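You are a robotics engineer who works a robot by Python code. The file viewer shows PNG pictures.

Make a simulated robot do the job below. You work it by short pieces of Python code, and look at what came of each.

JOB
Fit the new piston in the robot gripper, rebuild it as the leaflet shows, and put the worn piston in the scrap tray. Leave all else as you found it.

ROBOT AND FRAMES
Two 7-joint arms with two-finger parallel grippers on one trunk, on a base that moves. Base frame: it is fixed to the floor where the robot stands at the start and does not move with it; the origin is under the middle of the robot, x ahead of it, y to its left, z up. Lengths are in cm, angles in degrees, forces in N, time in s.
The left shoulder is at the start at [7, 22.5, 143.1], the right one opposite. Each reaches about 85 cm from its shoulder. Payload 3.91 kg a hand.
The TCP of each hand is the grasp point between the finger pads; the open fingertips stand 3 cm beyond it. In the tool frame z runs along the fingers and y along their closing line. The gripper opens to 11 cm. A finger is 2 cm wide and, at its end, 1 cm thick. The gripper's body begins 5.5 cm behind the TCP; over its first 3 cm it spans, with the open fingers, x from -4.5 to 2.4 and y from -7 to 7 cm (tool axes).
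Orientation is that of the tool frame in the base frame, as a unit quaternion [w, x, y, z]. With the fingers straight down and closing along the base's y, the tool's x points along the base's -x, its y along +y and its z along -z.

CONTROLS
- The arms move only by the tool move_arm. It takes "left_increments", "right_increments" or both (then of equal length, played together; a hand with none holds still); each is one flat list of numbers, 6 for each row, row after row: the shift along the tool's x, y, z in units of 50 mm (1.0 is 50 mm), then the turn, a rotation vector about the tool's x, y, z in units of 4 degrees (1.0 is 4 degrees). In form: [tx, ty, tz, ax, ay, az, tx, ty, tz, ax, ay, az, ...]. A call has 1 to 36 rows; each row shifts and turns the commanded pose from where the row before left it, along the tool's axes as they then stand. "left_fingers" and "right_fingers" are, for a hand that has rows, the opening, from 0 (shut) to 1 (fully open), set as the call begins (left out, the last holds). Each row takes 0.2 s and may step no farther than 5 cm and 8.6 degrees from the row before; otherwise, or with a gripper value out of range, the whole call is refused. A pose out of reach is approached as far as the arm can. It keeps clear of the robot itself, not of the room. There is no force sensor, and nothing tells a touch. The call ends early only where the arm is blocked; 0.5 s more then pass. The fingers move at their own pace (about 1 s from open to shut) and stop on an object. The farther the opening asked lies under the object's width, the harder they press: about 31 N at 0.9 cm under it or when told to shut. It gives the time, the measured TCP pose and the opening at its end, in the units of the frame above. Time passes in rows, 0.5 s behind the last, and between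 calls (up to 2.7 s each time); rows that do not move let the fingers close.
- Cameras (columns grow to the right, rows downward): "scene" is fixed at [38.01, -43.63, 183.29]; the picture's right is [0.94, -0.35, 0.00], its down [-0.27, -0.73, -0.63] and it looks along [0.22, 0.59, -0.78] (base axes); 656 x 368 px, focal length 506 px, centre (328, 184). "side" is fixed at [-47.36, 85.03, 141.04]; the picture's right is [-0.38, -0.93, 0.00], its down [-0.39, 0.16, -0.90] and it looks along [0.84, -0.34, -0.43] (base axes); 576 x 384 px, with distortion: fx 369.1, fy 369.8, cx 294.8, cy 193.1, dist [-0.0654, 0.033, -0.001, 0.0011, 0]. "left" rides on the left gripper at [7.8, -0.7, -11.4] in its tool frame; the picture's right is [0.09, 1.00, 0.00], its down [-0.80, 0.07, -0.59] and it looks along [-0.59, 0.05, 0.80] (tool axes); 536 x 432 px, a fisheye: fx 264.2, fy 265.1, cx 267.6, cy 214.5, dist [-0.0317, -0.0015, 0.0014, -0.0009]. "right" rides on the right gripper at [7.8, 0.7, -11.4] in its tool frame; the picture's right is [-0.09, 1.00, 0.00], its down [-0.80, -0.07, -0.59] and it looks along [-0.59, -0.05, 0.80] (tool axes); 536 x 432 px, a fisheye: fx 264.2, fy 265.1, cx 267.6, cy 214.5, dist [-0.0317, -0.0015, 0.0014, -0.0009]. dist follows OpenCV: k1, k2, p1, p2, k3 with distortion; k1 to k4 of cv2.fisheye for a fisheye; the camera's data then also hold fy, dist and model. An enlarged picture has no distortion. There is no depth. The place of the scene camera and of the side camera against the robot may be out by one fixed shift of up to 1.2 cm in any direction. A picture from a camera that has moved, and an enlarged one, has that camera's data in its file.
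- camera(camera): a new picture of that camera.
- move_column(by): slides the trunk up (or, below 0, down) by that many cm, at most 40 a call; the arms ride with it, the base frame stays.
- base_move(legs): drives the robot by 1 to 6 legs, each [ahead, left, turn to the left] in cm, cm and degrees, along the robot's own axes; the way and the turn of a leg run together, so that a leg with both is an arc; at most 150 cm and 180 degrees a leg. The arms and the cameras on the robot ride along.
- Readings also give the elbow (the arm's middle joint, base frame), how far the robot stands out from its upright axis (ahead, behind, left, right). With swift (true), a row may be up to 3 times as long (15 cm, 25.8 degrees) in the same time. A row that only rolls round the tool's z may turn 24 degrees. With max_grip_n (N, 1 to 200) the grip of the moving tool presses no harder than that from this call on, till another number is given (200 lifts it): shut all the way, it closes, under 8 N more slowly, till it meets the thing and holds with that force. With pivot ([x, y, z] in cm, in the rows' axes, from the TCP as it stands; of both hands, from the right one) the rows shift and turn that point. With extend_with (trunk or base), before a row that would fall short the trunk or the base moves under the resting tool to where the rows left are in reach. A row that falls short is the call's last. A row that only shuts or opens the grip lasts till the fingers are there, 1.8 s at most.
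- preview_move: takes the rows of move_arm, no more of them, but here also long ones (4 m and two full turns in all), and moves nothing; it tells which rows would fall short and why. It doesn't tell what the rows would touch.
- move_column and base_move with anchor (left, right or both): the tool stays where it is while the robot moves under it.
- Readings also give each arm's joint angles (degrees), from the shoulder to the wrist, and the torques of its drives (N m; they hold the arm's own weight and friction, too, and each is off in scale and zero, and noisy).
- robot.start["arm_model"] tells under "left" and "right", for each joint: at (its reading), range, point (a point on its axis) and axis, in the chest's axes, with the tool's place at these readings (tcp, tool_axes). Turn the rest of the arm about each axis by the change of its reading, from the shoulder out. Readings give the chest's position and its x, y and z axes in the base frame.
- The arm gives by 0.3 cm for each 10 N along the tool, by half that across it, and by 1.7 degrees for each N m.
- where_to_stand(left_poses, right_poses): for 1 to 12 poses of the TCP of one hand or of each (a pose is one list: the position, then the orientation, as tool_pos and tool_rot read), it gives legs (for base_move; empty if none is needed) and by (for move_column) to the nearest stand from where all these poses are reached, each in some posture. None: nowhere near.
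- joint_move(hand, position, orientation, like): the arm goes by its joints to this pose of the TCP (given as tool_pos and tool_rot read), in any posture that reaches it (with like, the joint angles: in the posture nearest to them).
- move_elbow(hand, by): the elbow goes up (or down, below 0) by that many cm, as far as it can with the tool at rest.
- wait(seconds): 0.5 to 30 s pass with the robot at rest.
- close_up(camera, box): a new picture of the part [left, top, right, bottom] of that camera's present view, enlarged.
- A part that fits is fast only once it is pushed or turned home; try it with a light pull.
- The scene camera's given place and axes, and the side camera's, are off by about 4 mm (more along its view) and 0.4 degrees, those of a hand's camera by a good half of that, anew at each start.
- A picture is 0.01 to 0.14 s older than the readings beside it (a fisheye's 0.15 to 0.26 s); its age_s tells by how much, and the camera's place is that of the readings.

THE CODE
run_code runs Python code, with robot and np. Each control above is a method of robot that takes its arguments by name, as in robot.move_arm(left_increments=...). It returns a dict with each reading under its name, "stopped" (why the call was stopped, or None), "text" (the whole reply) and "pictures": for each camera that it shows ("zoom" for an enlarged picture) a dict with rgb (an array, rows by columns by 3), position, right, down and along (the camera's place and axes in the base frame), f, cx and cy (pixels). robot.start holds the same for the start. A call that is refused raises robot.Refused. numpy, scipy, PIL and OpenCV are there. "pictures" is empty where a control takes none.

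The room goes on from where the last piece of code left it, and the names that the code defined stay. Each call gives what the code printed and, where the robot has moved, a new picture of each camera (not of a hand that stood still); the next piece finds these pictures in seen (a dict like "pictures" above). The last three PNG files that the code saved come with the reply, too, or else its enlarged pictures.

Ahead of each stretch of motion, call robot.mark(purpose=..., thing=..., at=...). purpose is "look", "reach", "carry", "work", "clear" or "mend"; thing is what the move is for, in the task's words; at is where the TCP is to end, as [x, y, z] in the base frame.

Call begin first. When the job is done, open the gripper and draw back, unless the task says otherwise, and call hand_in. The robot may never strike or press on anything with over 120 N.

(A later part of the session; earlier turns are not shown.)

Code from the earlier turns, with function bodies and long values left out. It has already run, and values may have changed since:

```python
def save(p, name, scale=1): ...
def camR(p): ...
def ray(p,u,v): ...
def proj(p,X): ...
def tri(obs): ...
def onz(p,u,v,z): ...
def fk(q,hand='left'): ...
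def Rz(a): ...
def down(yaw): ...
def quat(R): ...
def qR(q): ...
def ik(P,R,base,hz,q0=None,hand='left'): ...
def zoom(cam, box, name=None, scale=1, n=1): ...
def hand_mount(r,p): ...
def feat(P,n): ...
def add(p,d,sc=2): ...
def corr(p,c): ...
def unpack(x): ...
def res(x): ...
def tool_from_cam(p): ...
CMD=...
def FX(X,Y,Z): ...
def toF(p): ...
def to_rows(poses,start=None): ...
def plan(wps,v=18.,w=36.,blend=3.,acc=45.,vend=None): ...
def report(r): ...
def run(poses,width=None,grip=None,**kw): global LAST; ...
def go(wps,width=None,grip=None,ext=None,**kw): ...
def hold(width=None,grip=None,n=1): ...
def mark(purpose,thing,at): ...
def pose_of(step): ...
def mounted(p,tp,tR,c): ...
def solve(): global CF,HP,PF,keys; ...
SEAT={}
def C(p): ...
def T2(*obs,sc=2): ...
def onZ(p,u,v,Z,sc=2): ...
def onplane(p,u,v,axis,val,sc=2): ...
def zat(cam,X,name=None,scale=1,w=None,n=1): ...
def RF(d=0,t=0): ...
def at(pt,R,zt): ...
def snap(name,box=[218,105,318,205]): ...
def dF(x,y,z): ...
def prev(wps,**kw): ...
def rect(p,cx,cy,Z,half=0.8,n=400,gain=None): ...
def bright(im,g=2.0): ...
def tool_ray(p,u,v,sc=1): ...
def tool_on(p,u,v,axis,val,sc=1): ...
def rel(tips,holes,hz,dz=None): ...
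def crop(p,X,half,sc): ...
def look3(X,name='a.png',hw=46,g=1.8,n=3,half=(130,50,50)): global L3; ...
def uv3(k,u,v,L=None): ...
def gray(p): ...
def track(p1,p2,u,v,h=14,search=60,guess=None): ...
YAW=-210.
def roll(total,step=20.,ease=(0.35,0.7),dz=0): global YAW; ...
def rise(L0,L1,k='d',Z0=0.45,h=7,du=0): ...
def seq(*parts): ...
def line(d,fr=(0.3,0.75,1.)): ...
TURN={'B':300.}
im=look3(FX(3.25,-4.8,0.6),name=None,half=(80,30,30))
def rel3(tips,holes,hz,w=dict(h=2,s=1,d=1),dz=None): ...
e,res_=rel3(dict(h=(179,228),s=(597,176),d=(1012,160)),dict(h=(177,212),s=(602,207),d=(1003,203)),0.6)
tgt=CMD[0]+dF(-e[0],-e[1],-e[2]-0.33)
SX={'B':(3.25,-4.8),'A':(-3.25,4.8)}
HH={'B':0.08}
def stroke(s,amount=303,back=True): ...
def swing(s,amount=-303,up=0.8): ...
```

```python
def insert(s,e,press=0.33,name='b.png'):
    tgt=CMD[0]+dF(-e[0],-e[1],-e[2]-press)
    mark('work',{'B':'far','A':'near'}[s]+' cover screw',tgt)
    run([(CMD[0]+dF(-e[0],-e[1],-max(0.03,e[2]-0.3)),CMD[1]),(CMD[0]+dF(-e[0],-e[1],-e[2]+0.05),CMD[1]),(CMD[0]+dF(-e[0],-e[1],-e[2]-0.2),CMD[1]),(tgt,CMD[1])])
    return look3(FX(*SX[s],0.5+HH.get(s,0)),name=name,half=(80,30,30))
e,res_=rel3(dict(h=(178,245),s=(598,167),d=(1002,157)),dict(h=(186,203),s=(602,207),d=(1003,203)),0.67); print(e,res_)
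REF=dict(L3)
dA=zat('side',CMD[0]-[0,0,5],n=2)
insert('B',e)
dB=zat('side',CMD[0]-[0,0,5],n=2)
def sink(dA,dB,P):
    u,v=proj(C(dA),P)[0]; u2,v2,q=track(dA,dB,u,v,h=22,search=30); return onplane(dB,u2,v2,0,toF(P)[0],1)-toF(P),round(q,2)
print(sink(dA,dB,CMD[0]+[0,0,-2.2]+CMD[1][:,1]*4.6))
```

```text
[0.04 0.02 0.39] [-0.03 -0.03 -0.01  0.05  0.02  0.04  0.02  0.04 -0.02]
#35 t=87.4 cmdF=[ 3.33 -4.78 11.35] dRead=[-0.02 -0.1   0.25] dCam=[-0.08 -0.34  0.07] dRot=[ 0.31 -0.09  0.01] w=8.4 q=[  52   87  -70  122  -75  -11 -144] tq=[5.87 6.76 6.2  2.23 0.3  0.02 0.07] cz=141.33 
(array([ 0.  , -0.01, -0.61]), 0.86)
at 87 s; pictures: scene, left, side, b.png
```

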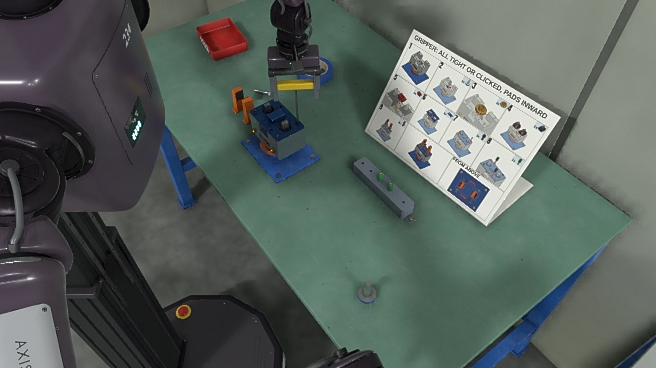

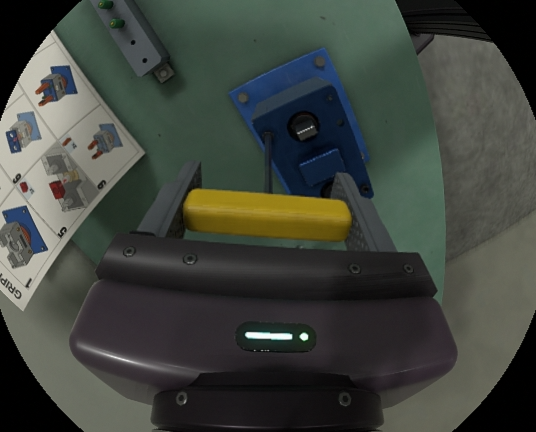

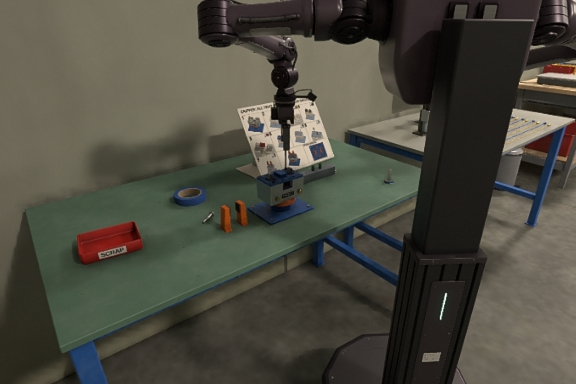

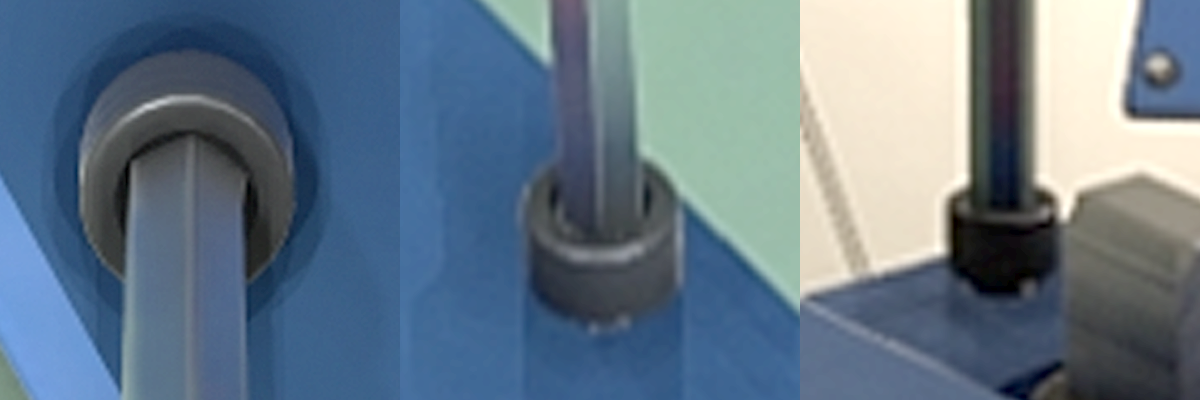

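```python
def swing(s,amount=-303,up=0.8):
    mark('work',{'B':'far','A':'near'}[s]+' cover screw',CMD[0]+[0,0,up])
    run(seq(lambda:line([0,0,up]),lambda:roll(amount,step=23),lambda:[(CMD[0],CMD[1])]))
    return look3(FX(*SX[s],0.5+HH.get(s,0)),name='a.png',half=(80,30,30))
if stroke('B'): swing('B')
else: look3(FX(*SX['B'],0.6))
```

```text
#36 t=90.9 cmdF=[ 3.33 -4.78 11.35] dRead=[-0.09 -0.22  0.28] dCam=[-0.08 -0.18  0.23] dRot=[ 0.27 -0.07  0.26] w=8.4 q=[ 41  87 -60 122 -75 -12 159] tq=[ 4.95  7.69  5.84  1.58  0.09 -0.05  0.02] cz=141.12 
turned 900.0 rise [0.   0.01 0.25] 0.98 expected 0.25
#37 t=95.0 cmdF=[ 3.33 -4.78 12.15] dRead=[-0.11  0.    0.09] dCam=[-0.13 -0.1   0.06] dRot=[ 0.06 -0.13  0.14] w=8.4 q=[  37   88  -54  122  -76  -11 -144] tq=[ 6.01  9.71  6.65  1.55  0.08 -0.05  0.02] cz=141.28
at 95 s; pictures: scene, left, side, a.png
```

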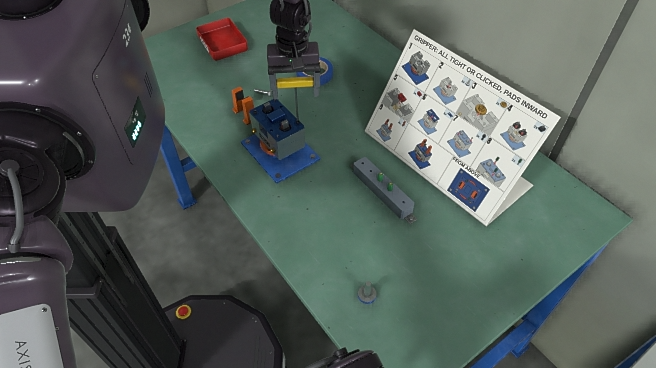

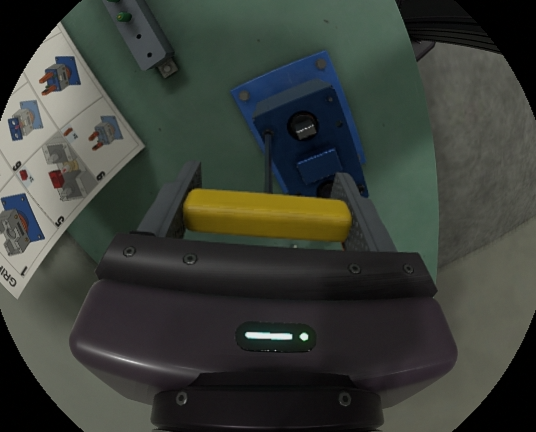

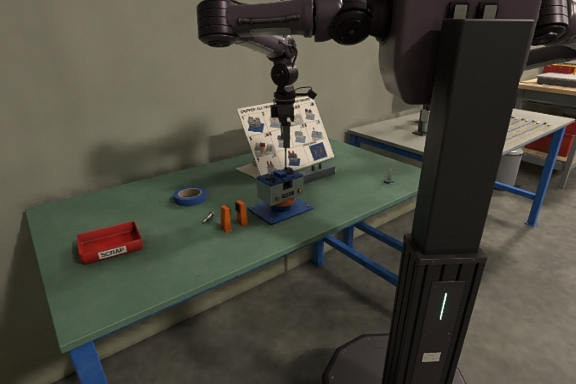

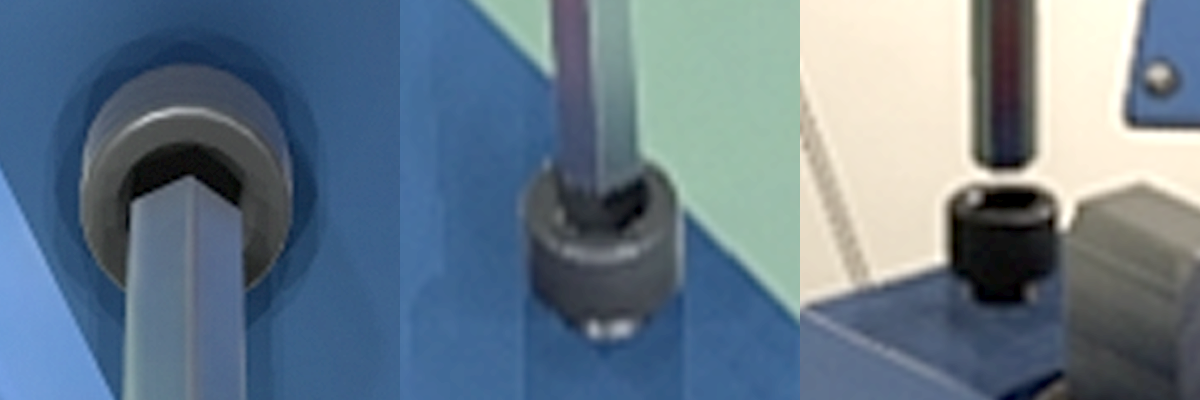

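```python
e,res_=rel3(dict(h=(183,237),s=(599,168),d=(1004,157)),dict(h=(186,207),s=(602,207),d=(1003,203)),0.75); print(e,res_)
REF=dict(L3); REFPT=dict(tips=dict(h=(183,237),s=(599,168),d=(1004,157)),holes=dict(h=(186,207),s=(602,207),d=(1003,203)))
dA=zat('side',CMD[0]-[0,0,5],n=2)
insert('B',e)
dB=zat('side',CMD[0]-[0,0,5],n=2)
sk=sink(dA,dB,CMD[0]+[0,0,-2.2]+CMD[1][:,1]*4.6); print(sk)
assert -sk[0][2]>e[2]+0.17
if stroke('B'): swing('B')
else: look3(FX(*SX['B'],0.6))
```

```text
[ 0.01 -0.01  0.39] [-0.01 -0.01 -0.01  0.03  0.02  0.03  0.    0.01 -0.02]
#38 t=95.9 cmdF=[ 3.32 -4.77 11.43] dRead=[-0.16  0.01  0.16] dCam=[ 0.07 -0.03  0.12] dRot=[0.14 0.12 0.03] w=8.4 q=[  37   87  -55  122  -75  -11 -144] tq=[ 5.57  9.24  5.71  1.41  0.1  -0.05 -0.1 ] cz=141.29 
(array([ 0.  ,  0.05, -0.54]), 0.85)
Traceback (most recent call last):
  File "code47", line 8, in <module>
    assert -sk[0][2]>e[2]+0.17
           ^^^^^^^^^^^^^^^^^^^
AssertionError
at 96 s; pictures: scene, left, side, b.png
```

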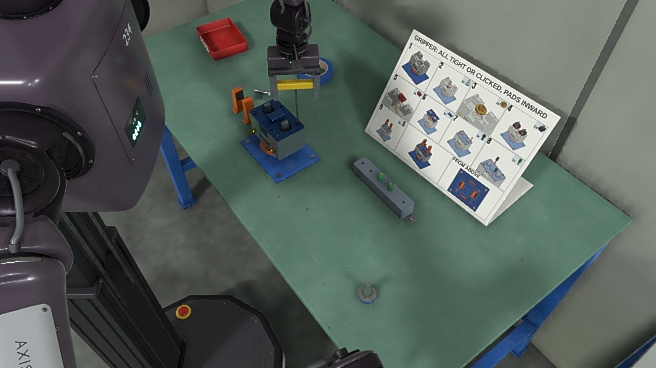

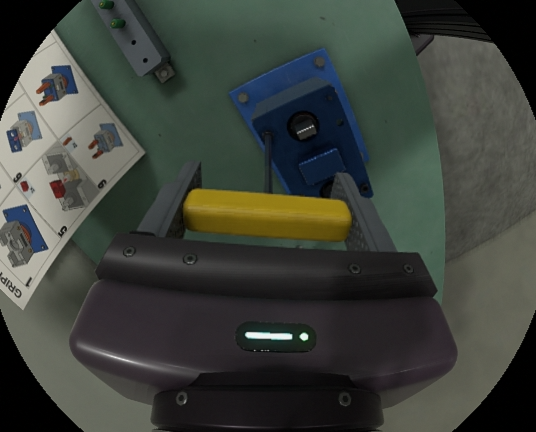

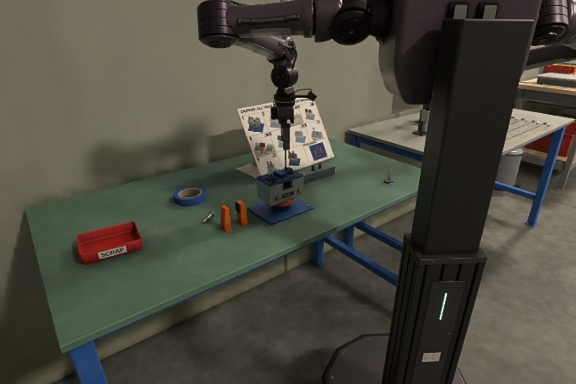

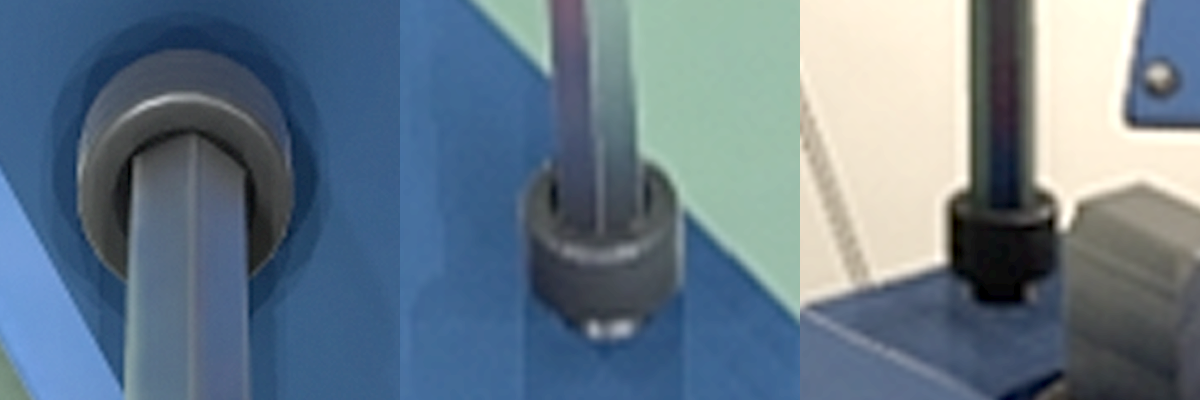

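```python
dB=zat('side',CMD[0]-[0,0,5],n=2)
sk=sink(dA,dB,CMD[0]+[0,0,-2.2]+CMD[1][:,1]*4.6); print(sk)
if -sk[0][2]<e[2]+0.2:
    run([(CMD[0]-[0,0,0.12],CMD[1])]); dB=zat('side',CMD[0]-[0,0,5],n=2); sk=sink(dA,dB,CMD[0]+[0,0,-2.2]+CMD[1][:,1]*4.6); print(sk)
assert -sk[0][2]>e[2]+0.17
if stroke('B'): swing('B',up=0.9)
else: look3(FX(*SX['B'],0.6))
```

```text
(array([ 0.  ,  0.05, -0.54]), 0.85)
#39 t=96.1 cmdF=[ 3.32 -4.77 11.31] dRead=[-0.17  0.    0.28] dCam=[ 0.06 -0.04  0.24] dRot=[0.16 0.04 0.04] w=8.4 q=[  37   87  -55  122  -75  -11 -144] tq=[ 4.33  8.34  5.78  1.11  0.05 -0.17 -0.09] cz=141.29 
(array([ 0.  ,  0.04, -0.64]), 0.84)
#40 t=99.7 cmdF=[ 3.32 -4.77 11.31] dRead=[-0.03 -0.09  0.43] dCam=[-0.06 -0.23  0.24] dRot=[ 0.15 -0.19 -0.31] w=8.4 q=[ 34  87 -53 122 -75 -12 158] tq=[ 3.64  8.36  4.97  1.77 -0.03 -0.05 -0.01] cz=141.54 
turned 1200.0 rise [-0.    0.01  0.33] 0.97 expected 0.3333333333333333
#41 t=104.1 cmdF=[ 3.32 -4.77 12.21] dRead=[-0.05  0.11  0.12] dCam=[-0.14 -0.11  0.03] dRot=[0.   0.02 0.1 ] w=8.4 q=[  32   88  -50  122  -76  -11 -144] tq=[ 5.41  9.88  6.21  1.43 -0.02 -0.09 -0.01] cz=141.54
at 104 s; pictures: scene, left, side, a.png
```

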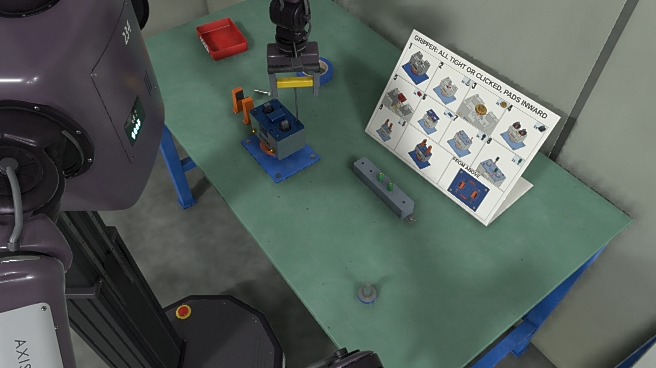

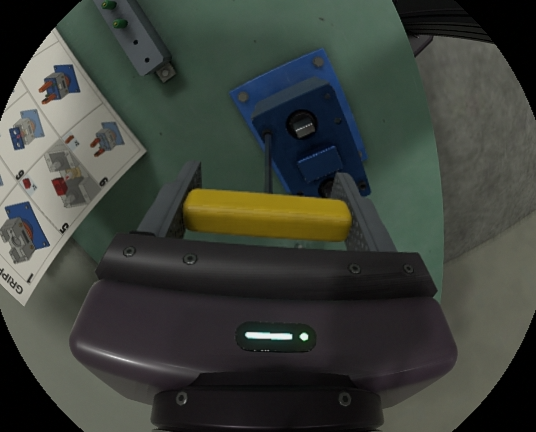

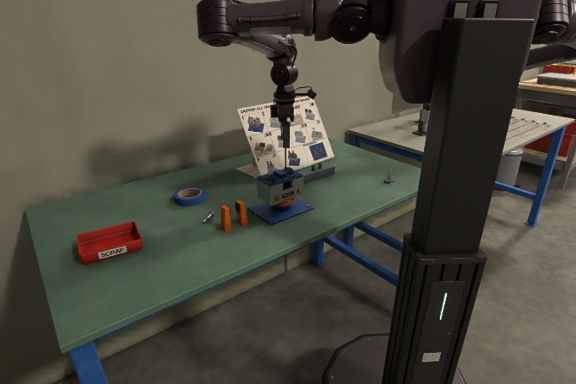

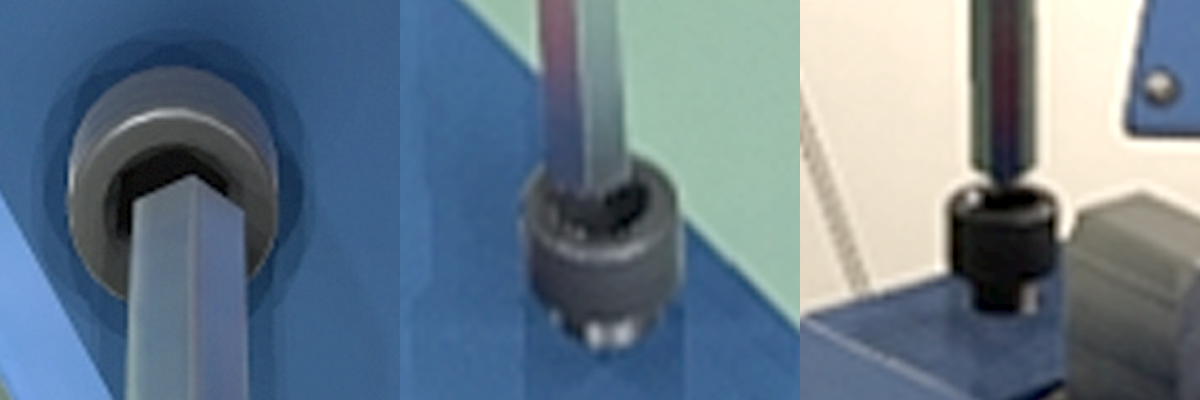

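```python
def cycle(s,tips,holes,amount=303,back=True,press=0.45):
    e,res_=rel3(tips,holes,0.5+HH.get(s,0)); print('offset',e,np.abs(res_).max())
    assert np.abs(e[:2]).max()<0.3
    dA=zat('side',CMD[0]-[0,0,5],n=2)
    insert(s,e,press=press)
    dB=zat('side',CMD[0]-[0,0,5],n=2)
    P=CMD[0]+[0,0,-2.2]; sk=[sink(dA,dB,P+CMD[1][:,1]*k) for k in (4.6,-4.6)]; dep=-max(sk,key=lambda a:a[1])[0][2]-e[2]; print('depth',dep,sk)
    assert dep>0.15
    if s+'0' not in SEAT: SEAT[s+'0']=dict(L3)
    ok=stroke(s,amount)
    if ok and back: swing(s,-amount,up=0.95)
    else: look3(FX(*SX[s],0.5+HH[s]),half=(80,30,30))
cycle('B',dict(h=(185,237),s=(588,172),d=(1003,166)),dict(h=(172,211),s=(602,207),d=(1003,203)))
```

```text
offset [-0.06  0.03  0.34] 0.017
#42 t=105.0 cmdF=[ 3.38 -4.8  11.42] dRead=[-0.18 -0.06  0.28] dCam=[-0.02 -0.27  0.3 ] dRot=[ 0.18 -0.04  0.08] w=8.4 q=[  32   87  -50  121  -76  -12 -144] tq=[ 4.93  8.13  5.38  1.43  0.3  -0.11 -0.12] cz=141.56 
depth 0.22717702232881054 [(array([-0.  ,  0.01, -0.57]), 0.86), (array([-0.  ,  0.  , -0.61]), 0.85)]
#43 t=108.9 cmdF=[ 3.38 -4.8  11.42] dRead=[-0.1  -0.06  0.45] dCam=[-0.1  -0.13  0.35] dRot=[ 0.05  0.07 -0.01] w=8.4 q=[ 24  87 -42 121 -76 -12 158] tq=[ 4.68  9.18  5.35  1.5   0.28 -0.11  0.01] cz=141.64 
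turned 1500.0 rise [0.   0.01 0.42] 0.97 expected 0.4166666666666667
#44 t=113.0 cmdF=[ 3.38 -4.8  12.37] dRead=[-0.12 -0.11 -0.16] dCam=[ 0.01 -0.29 -0.04] dRot=[ 0.02 -0.01 -0.22] w=8.4 q=[  25   87  -42  122  -77  -11 -144] tq=[ 6.61 10.1   6.99  1.35 -0.03 -0.14  0.  ] cz=141.57
at 113 s; pictures: scene, side, b.png, a.png
```

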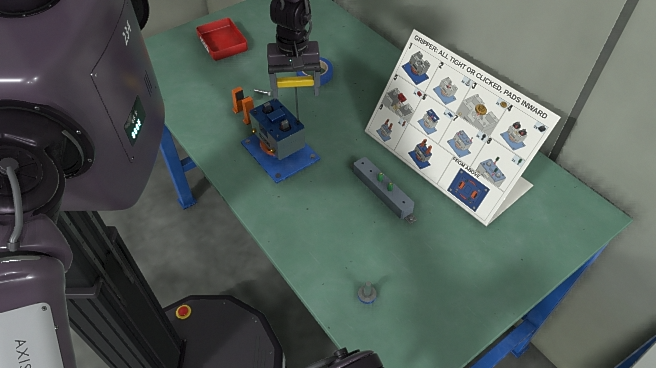

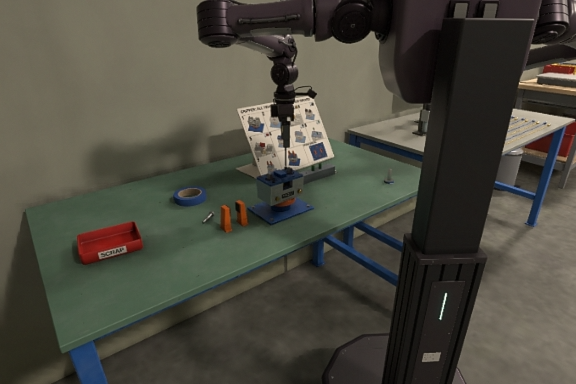

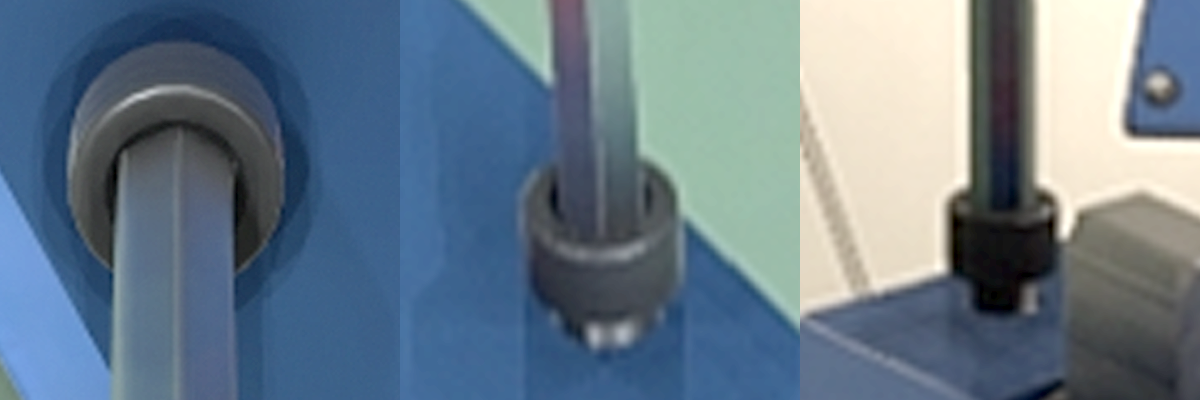

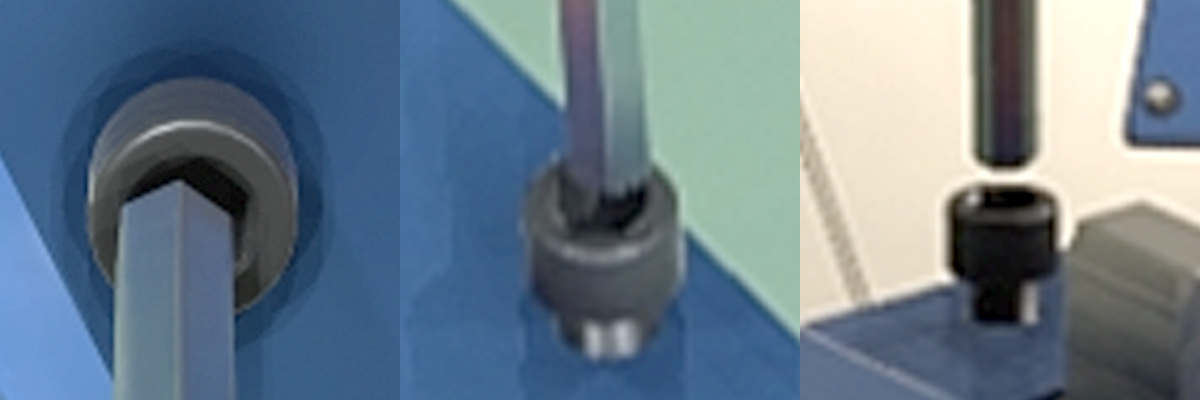

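```python
cycle('B',dict(h=(172,242),s=(609,172),d=(1005,155)),dict(h=(193,222),s=(602,207),d=(1003,203)))
```

```text
offset [ 0.06 -0.08  0.37] 0.043
#45 t=114.0 cmdF=[ 3.32 -4.72 11.54] dRead=[-0.21 -0.08  0.26] dCam=[ 0.01 -0.13  0.1 ] dRot=[ 0.15 -0.01  0.02] w=8.4 q=[  25   87  -43  121  -76  -12 -145] tq=[ 5.61  9.67  5.96  1.71 -0.01 -0.16  0.02] cz=141.58 
depth 0.28210605699869157 [(array([-0.  ,  0.06, -0.66]), 0.84), (array([-0.  ,  0.08, -0.56]), 0.81)]
#46 t=117.6 cmdF=[ 3.32 -4.72 11.54] dRead=[-0.1  -0.07  0.31] dCam=[ 0.05 -0.09  0.23] dRot=[-0.13 -0.08 -0.08] w=8.4 q=[ 28  88 -46 122 -76 -12 158] tq=[ 4.61  9.05  5.14  2.19 -0.2   0.   -0.07] cz=141.34 
turned 1800.0 rise [0.   0.01 0.5 ] 0.97 expected 0.5
#47 t=121.8 cmdF=[ 3.32 -4.72 12.49] dRead=[-0.24 -0.1   0.21] dCam=[ 0.01 -0.15 -0.06] dRot=[ 0.02  0.17 -0.18] w=8.4 q=[  27   88  -44  122  -77  -10 -144] tq=[ 6.17 10.62  6.67  1.95  0.06  0.01  0.02] cz=141.33
at 122 s; pictures: scene, side, b.png, a.png
```

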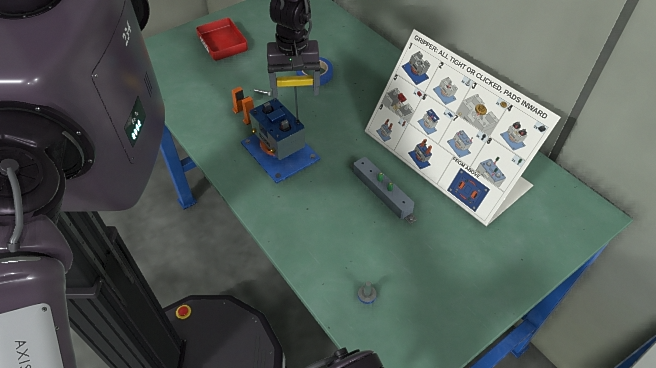

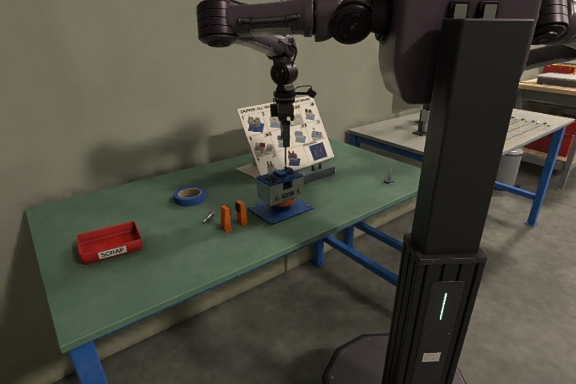

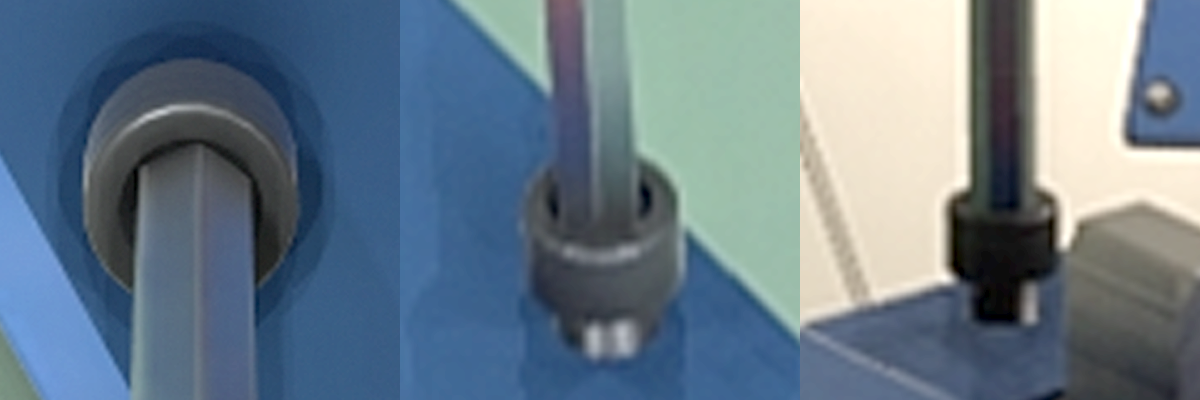

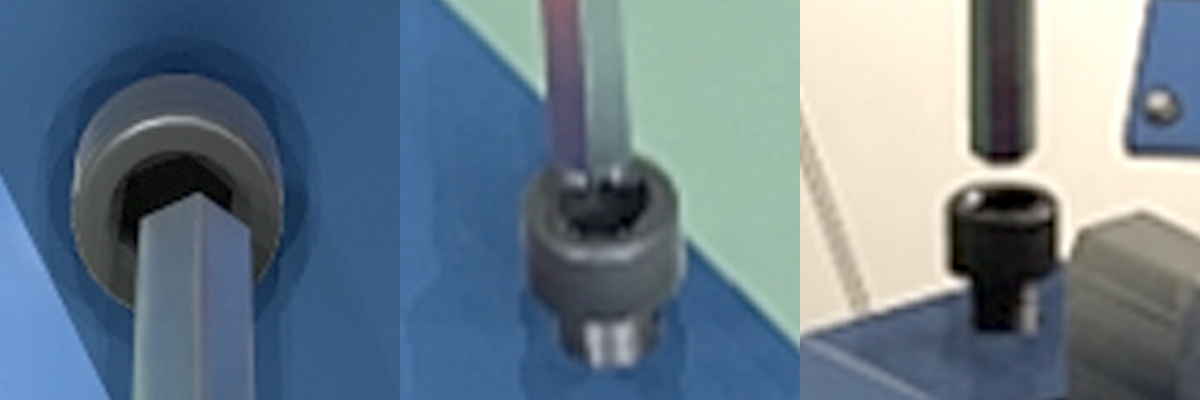

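```python
cycle('B',dict(h=(191,254),s=(591,152),d=(1001,151)),dict(h=(177,216),s=(602,207),d=(1003,203)))
```

```text
offset [-0.05  0.04  0.48] 0.017
#48 t=122.7 cmdF=[ 3.37 -4.75 11.56] dRead=[ 0.03 -0.02  0.27] dCam=[-0.13 -0.07  0.27] dRot=[0.04 0.19 0.  ] w=8.4 q=[  27   87  -44  121  -76  -11 -144] tq=[ 4.38  9.15  5.75  0.72  0.14 -0.22 -0.07] cz=141.35 
depth 0.2100253025227003 [(array([ 0.  ,  0.03, -0.69]), 0.84), (array([-0.  , -0.  , -0.03]), 0.83)]
#49 t=126.3 cmdF=[ 3.37 -4.75 11.56] dRead=[ 0.03 -0.05  0.27] dCam=[-0.04 -0.13  0.3 ] dRot=[ 0.19  0.01 -0.21] w=8.4 q=[ 27  87 -45 121 -76 -12 158] tq=[ 4.42  9.84  5.22  1.7   0.22 -0.14  0.  ] cz=141.89 
turned 2100.0 rise [0.   0.07 0.52] 0.97 expected 0.5833333333333334
at 126 s; pictures: scene, left, side, b.png, a.png
```

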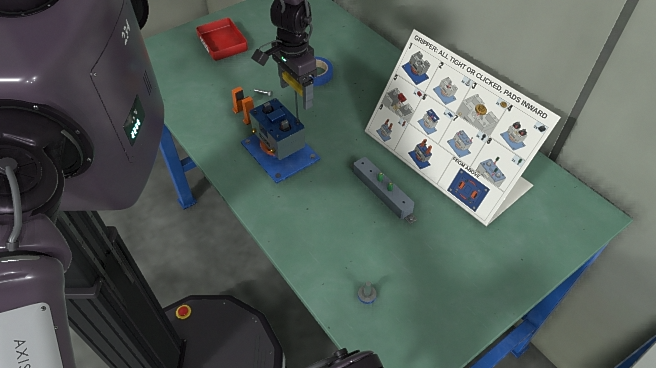

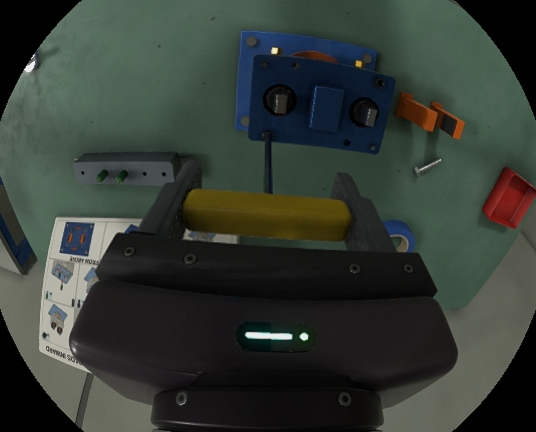

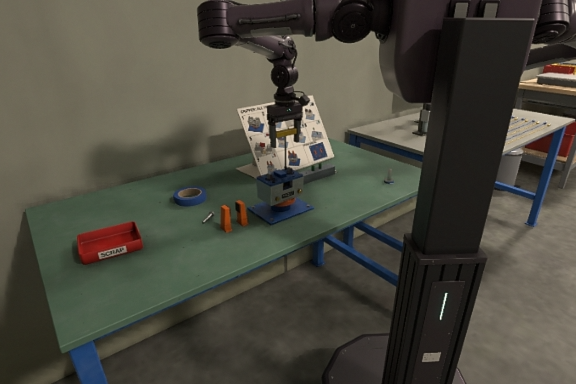

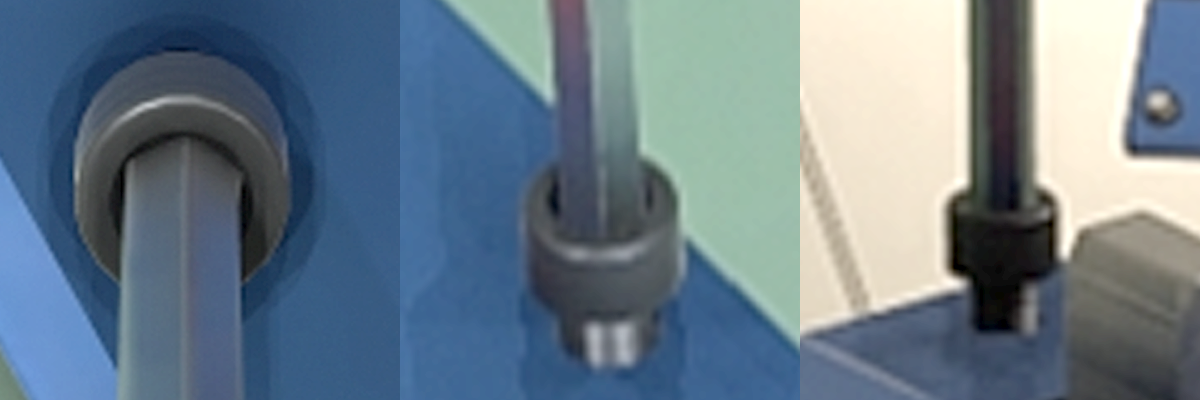

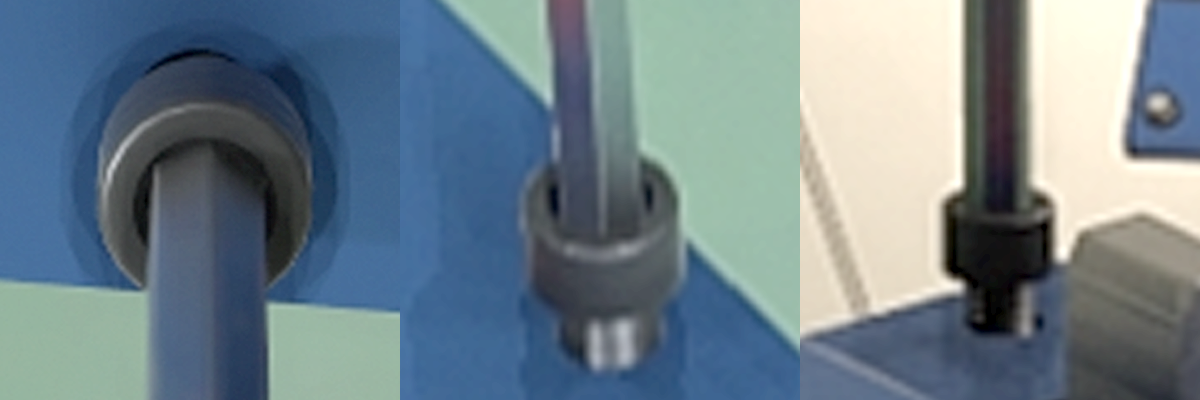

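```python
mark('clear','far cover screw',CMD[0]+[0,0,1.2])
run(line([0,0,1.2],(0.15,0.45,0.8,1.)))
im=look3(FX(*SX['B'],1.0),half=(80,30,30))
print(YAW)
tgt=FX(-3.25,4.8,12.05)
wps=[(FX(3.37,-4.75,14.0),RF(YAW-20)),(FX(0,0,14.2),RF(-60)),(FX(-3.2,4.8,14.0),RF(-180)),(tgt,RF(-210),4)]
print(len(plan(wps,blend=[.5,1,.5],w=42,acc=100)))
wps2=[(FX(3.37,-4.75,14.0),RF(YAW)),(FX(-3.2,4.8,14.0),RF(YAW-30))]
prev(wps2)
```

```text
#50 t=127.5 cmdF=[ 3.37 -4.75 12.76] dRead=[-0.07 -0.08  0.07] dCam=[-0.   -0.21  0.08] dRot=[ 0.32  0.08 -0.38] w=8.4 q=[ 28  87 -44 122 -78 -11 159] tq=[ 6.34 10.55  6.71  2.2  -0.01  0.08 -0.08] cz=141.59 
90.0
37
every row is in reach
at 128 s; pictures: scene, left, side, a.png
```

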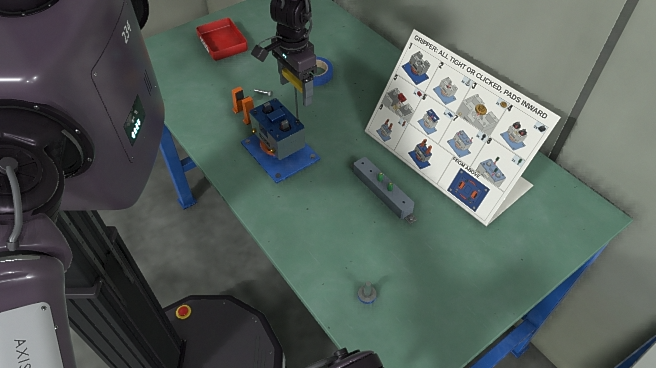

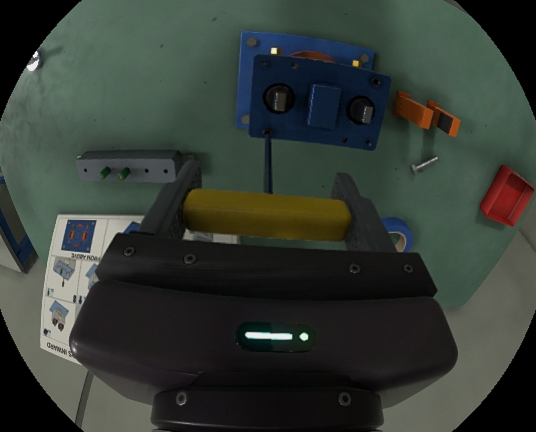

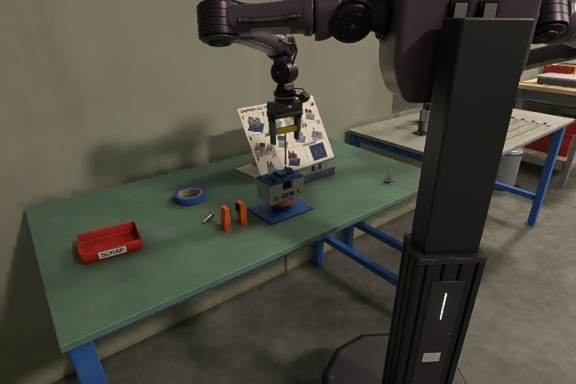

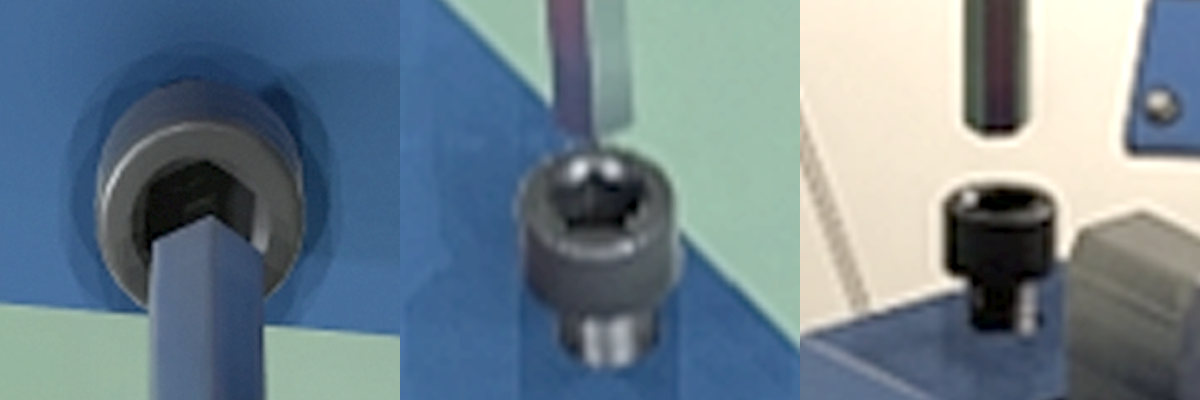

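```python
tgt=FX(-3.17,4.83,12.1)
def p1():
    global YAW
    YAW-=60; return plan([(FX(3.3,-4.7,14.0),RF(YAW+50)),(FX(-3.17,4.83,14.0),RF(YAW))],blend=.6,w=41,acc=80)
ps=seq(p1,lambda:roll(-242,step=23),lambda:plan([(tgt,CMD[1])],v=4),lambda:[(CMD[0],CMD[1])])
print(len(ps),YAW); t=robot.preview_move(left_increments=to_rows(ps))['text']; print(t); assert t.startswith('every')
mark('reach','near cover screw',tgt)
run(ps)
im=look3(FX(*SX['A'],0.5),half=(80,30,30))
```

```text
26 -212.0
every row is in reach
#51 t=132.9 cmdF=[-3.17  4.83 12.1 ] dRead=[-0.15  0.01  0.1 ] dCam=[ 0.01 -0.17  0.08] dRot=[0.01 0.11 0.11] w=8.4 q=[  -1  124  -49  136  -32   -4 -147] tq=[ 2.6  10.97  3.21  0.57 -0.02 -0.14  0.04] cz=141.53
at 133 s; pictures: scene, left, side, a.png
```

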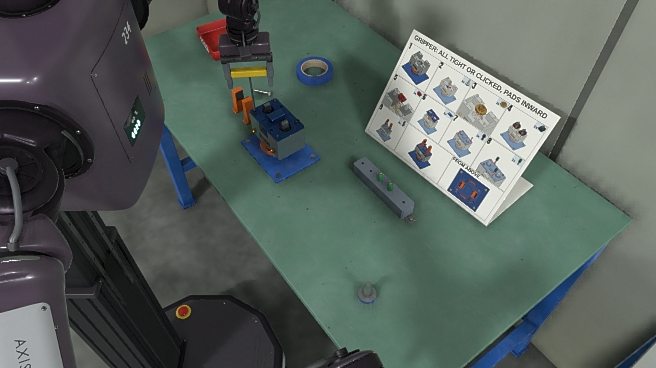

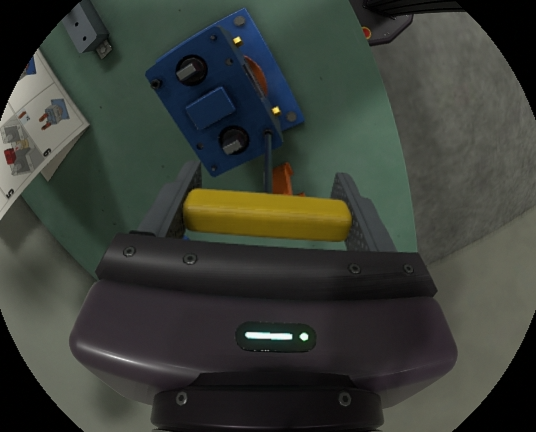

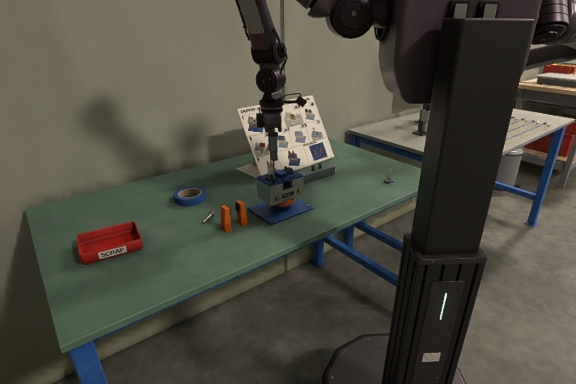

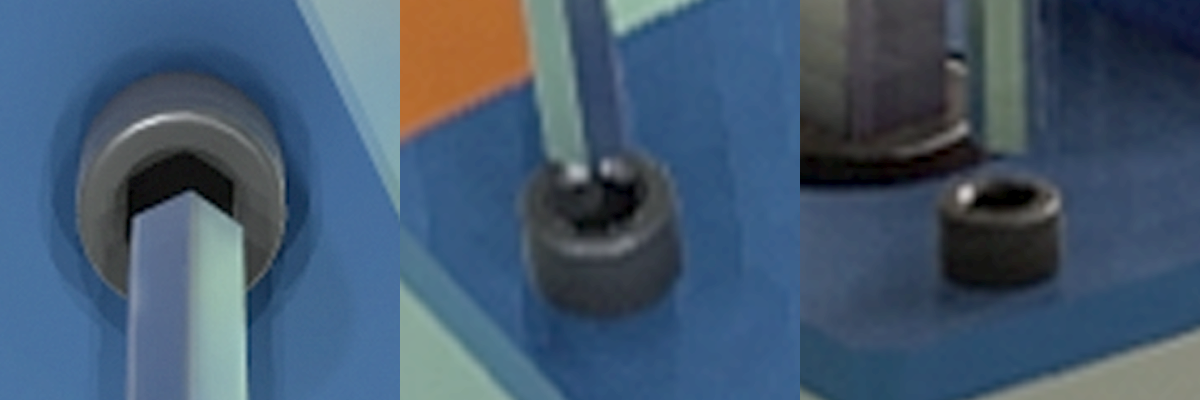

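```python
def stroke(s,amount=303,slow=0):
    mark('work',{'B':'far','A':'near'}[s]+' cover screw',CMD[0])
    if s not in TURN: ps=seq(lambda:roll(40,step=8,ease=(0.5,)),lambda:roll(amount-40,step=23))
    else: ps=roll(amount,step=23)
    run(ps); TURN[s]=TURN.get(s,0)+amount-3*np.sign(amount)
    look3(FX(*SX[s],0.5+HH.get(s,0)),name=None,half=(80,30,30))
    d,q=rise(SEAT[s+'0'],L3,'d',0.4,h=9); print('turned',TURN[s],'rise',d,q,'expected',TURN[s]/3600)
    HH[s]=d[2]
    return abs(d[2]-TURN[s]/3600)<0.025
cycle('A',dict(h=(183,253),s=(587,143),d=(1006,142)),dict(h=(182,213),s=(600,205),d=(1000,196)))
```

```text
offset [-0.01  0.01  0.5 ] 0.045
#52 t=134.0 cmdF=[-3.16  4.82 11.15] dRead=[-0.07 -0.05  0.3 ] dCam=[ 0.06 -0.12  0.16] dRot=[0.24 0.08 0.03] w=8.4 q=[  -2  122  -49  135  -32   -5 -148] tq=[ 2.46 10.34  3.41  1.55  0.27 -0.01  0.04] cz=141.54 
depth 0.3429074316920625 [(array([ 0.  ,  0.02, -0.78]), 0.86), (array([ 0.  ,  0.02, -0.84]), 0.93)]
#53 t=138.3 cmdF=[-3.16  4.82 11.15] dRead=[-0.07 -0.12  0.31] dCam=[ 0.05 -0.15  0.2 ] dRot=[0.3  0.12 0.11] w=8.4 q=[ 26 114 -66 134 -48  -8 151] tq=[ 1.59 10.48  3.99  0.74  0.25 -0.06 -0.03] cz=141.54 
turned 300 rise [-0.    0.01  0.07] 0.94 expected 0.08333333333333333
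#54 t=142.4 cmdF=[-3.16  4.82 12.1 ] dRead=[-0.21 -0.11  0.08] dCam=[ 0.12 -0.04  0.13] dRot=[-0.05 -0.17 -0.15] w=8.4 q=[  -1  124  -49  136  -31   -4 -147] tq=[ 2.84 11.28  2.98  0.26 -0.02 -0.03  0.01] cz=141.7
at 142 s; pictures: scene, side, b.png, a.png
```

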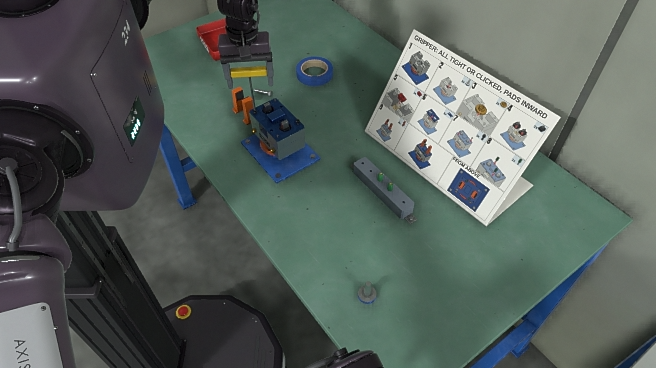

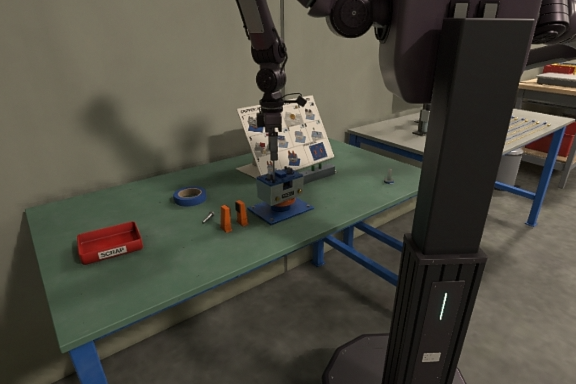

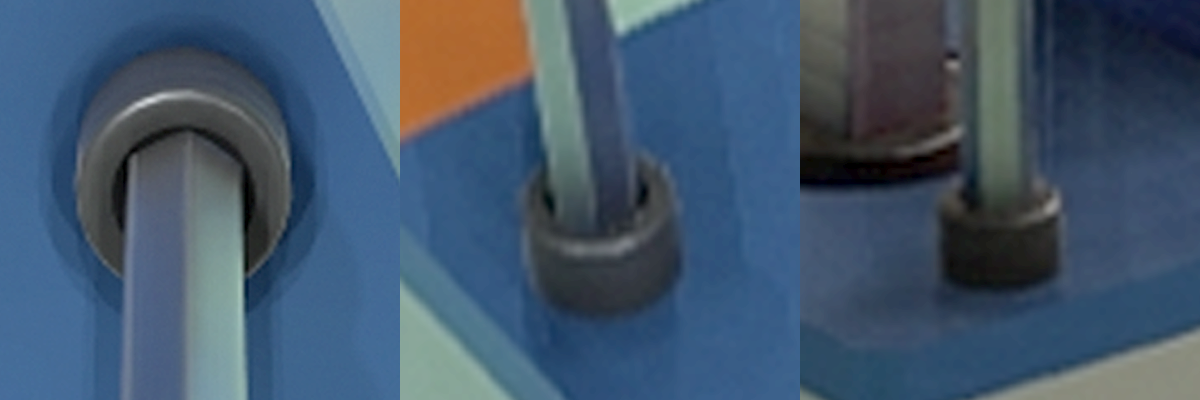

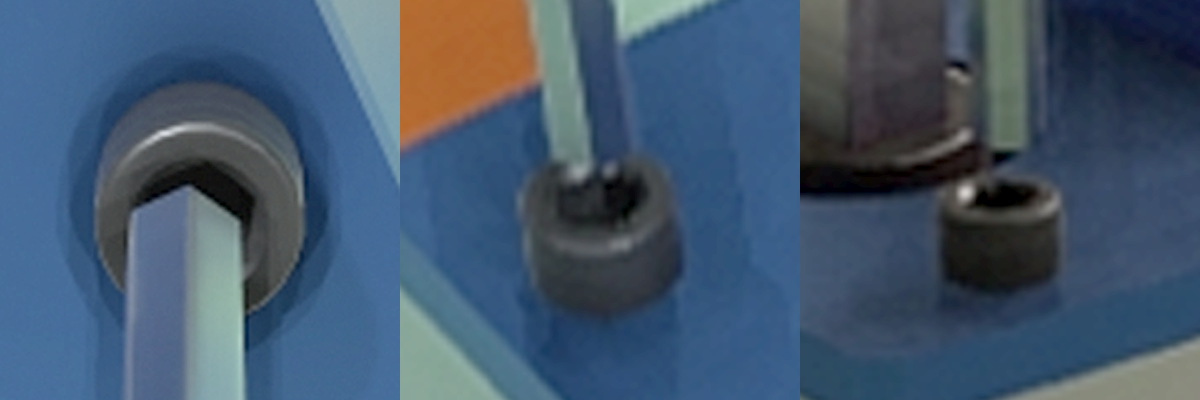

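```python
insert.__defaults__=(0.33,None)
cycle('A',dict(h=(181,248),s=(592,146),d=(1010,140)),dict(h=(199,223),s=(600,205),d=(1000,197)))
```

```text
offset [ 0.03 -0.08  0.49] 0.051
#55 t=143.4 cmdF=[-3.19  4.9  11.16] dRead=[-0.   -0.14  0.44] dCam=[ 0.12 -0.06  0.3 ] dRot=[ 0.03 -0.06  0.03] w=8.4 q=[  -2  123  -49  135  -31   -5 -148] tq=[ 1.68 10.15  2.47 -0.25  0.09 -0.08 -0.03] cz=141.71 
depth 0.3527015266426396 [(array([ 0.  ,  0.09, -0.79]), 0.82), (array([ 0.  ,  0.1 , -0.85]), 0.91)]
#56 t=147.0 cmdF=[-3.19  4.9  11.16] dRead=[-0.22 -0.05  0.33] dCam=[-0.13 -0.22  0.25] dRot=[ 0.02 -0.38 -0.32] w=8.4 q=[ 26 114 -67 135 -47  -9 150] tq=[ 0.44  9.22  2.39  1.09 -0.14  0.03  0.04] cz=141.58 
turned 600 rise [0.   0.01 0.14] 0.87 expected 0.16666666666666666
#57 t=151.1 cmdF=[-3.19  4.9  12.11] dRead=[-0.23 -0.08 -0.03] dCam=[-0.05 -0.13  0.02] dRot=[0.04 0.04 0.15] w=8.4 q=[  -2  125  -49  136  -31   -4 -147] tq=[ 3.03 10.59  2.42  0.2   0.18 -0.14  0.01] cz=141.49
at 151 s; pictures: scene, side, a.png
```

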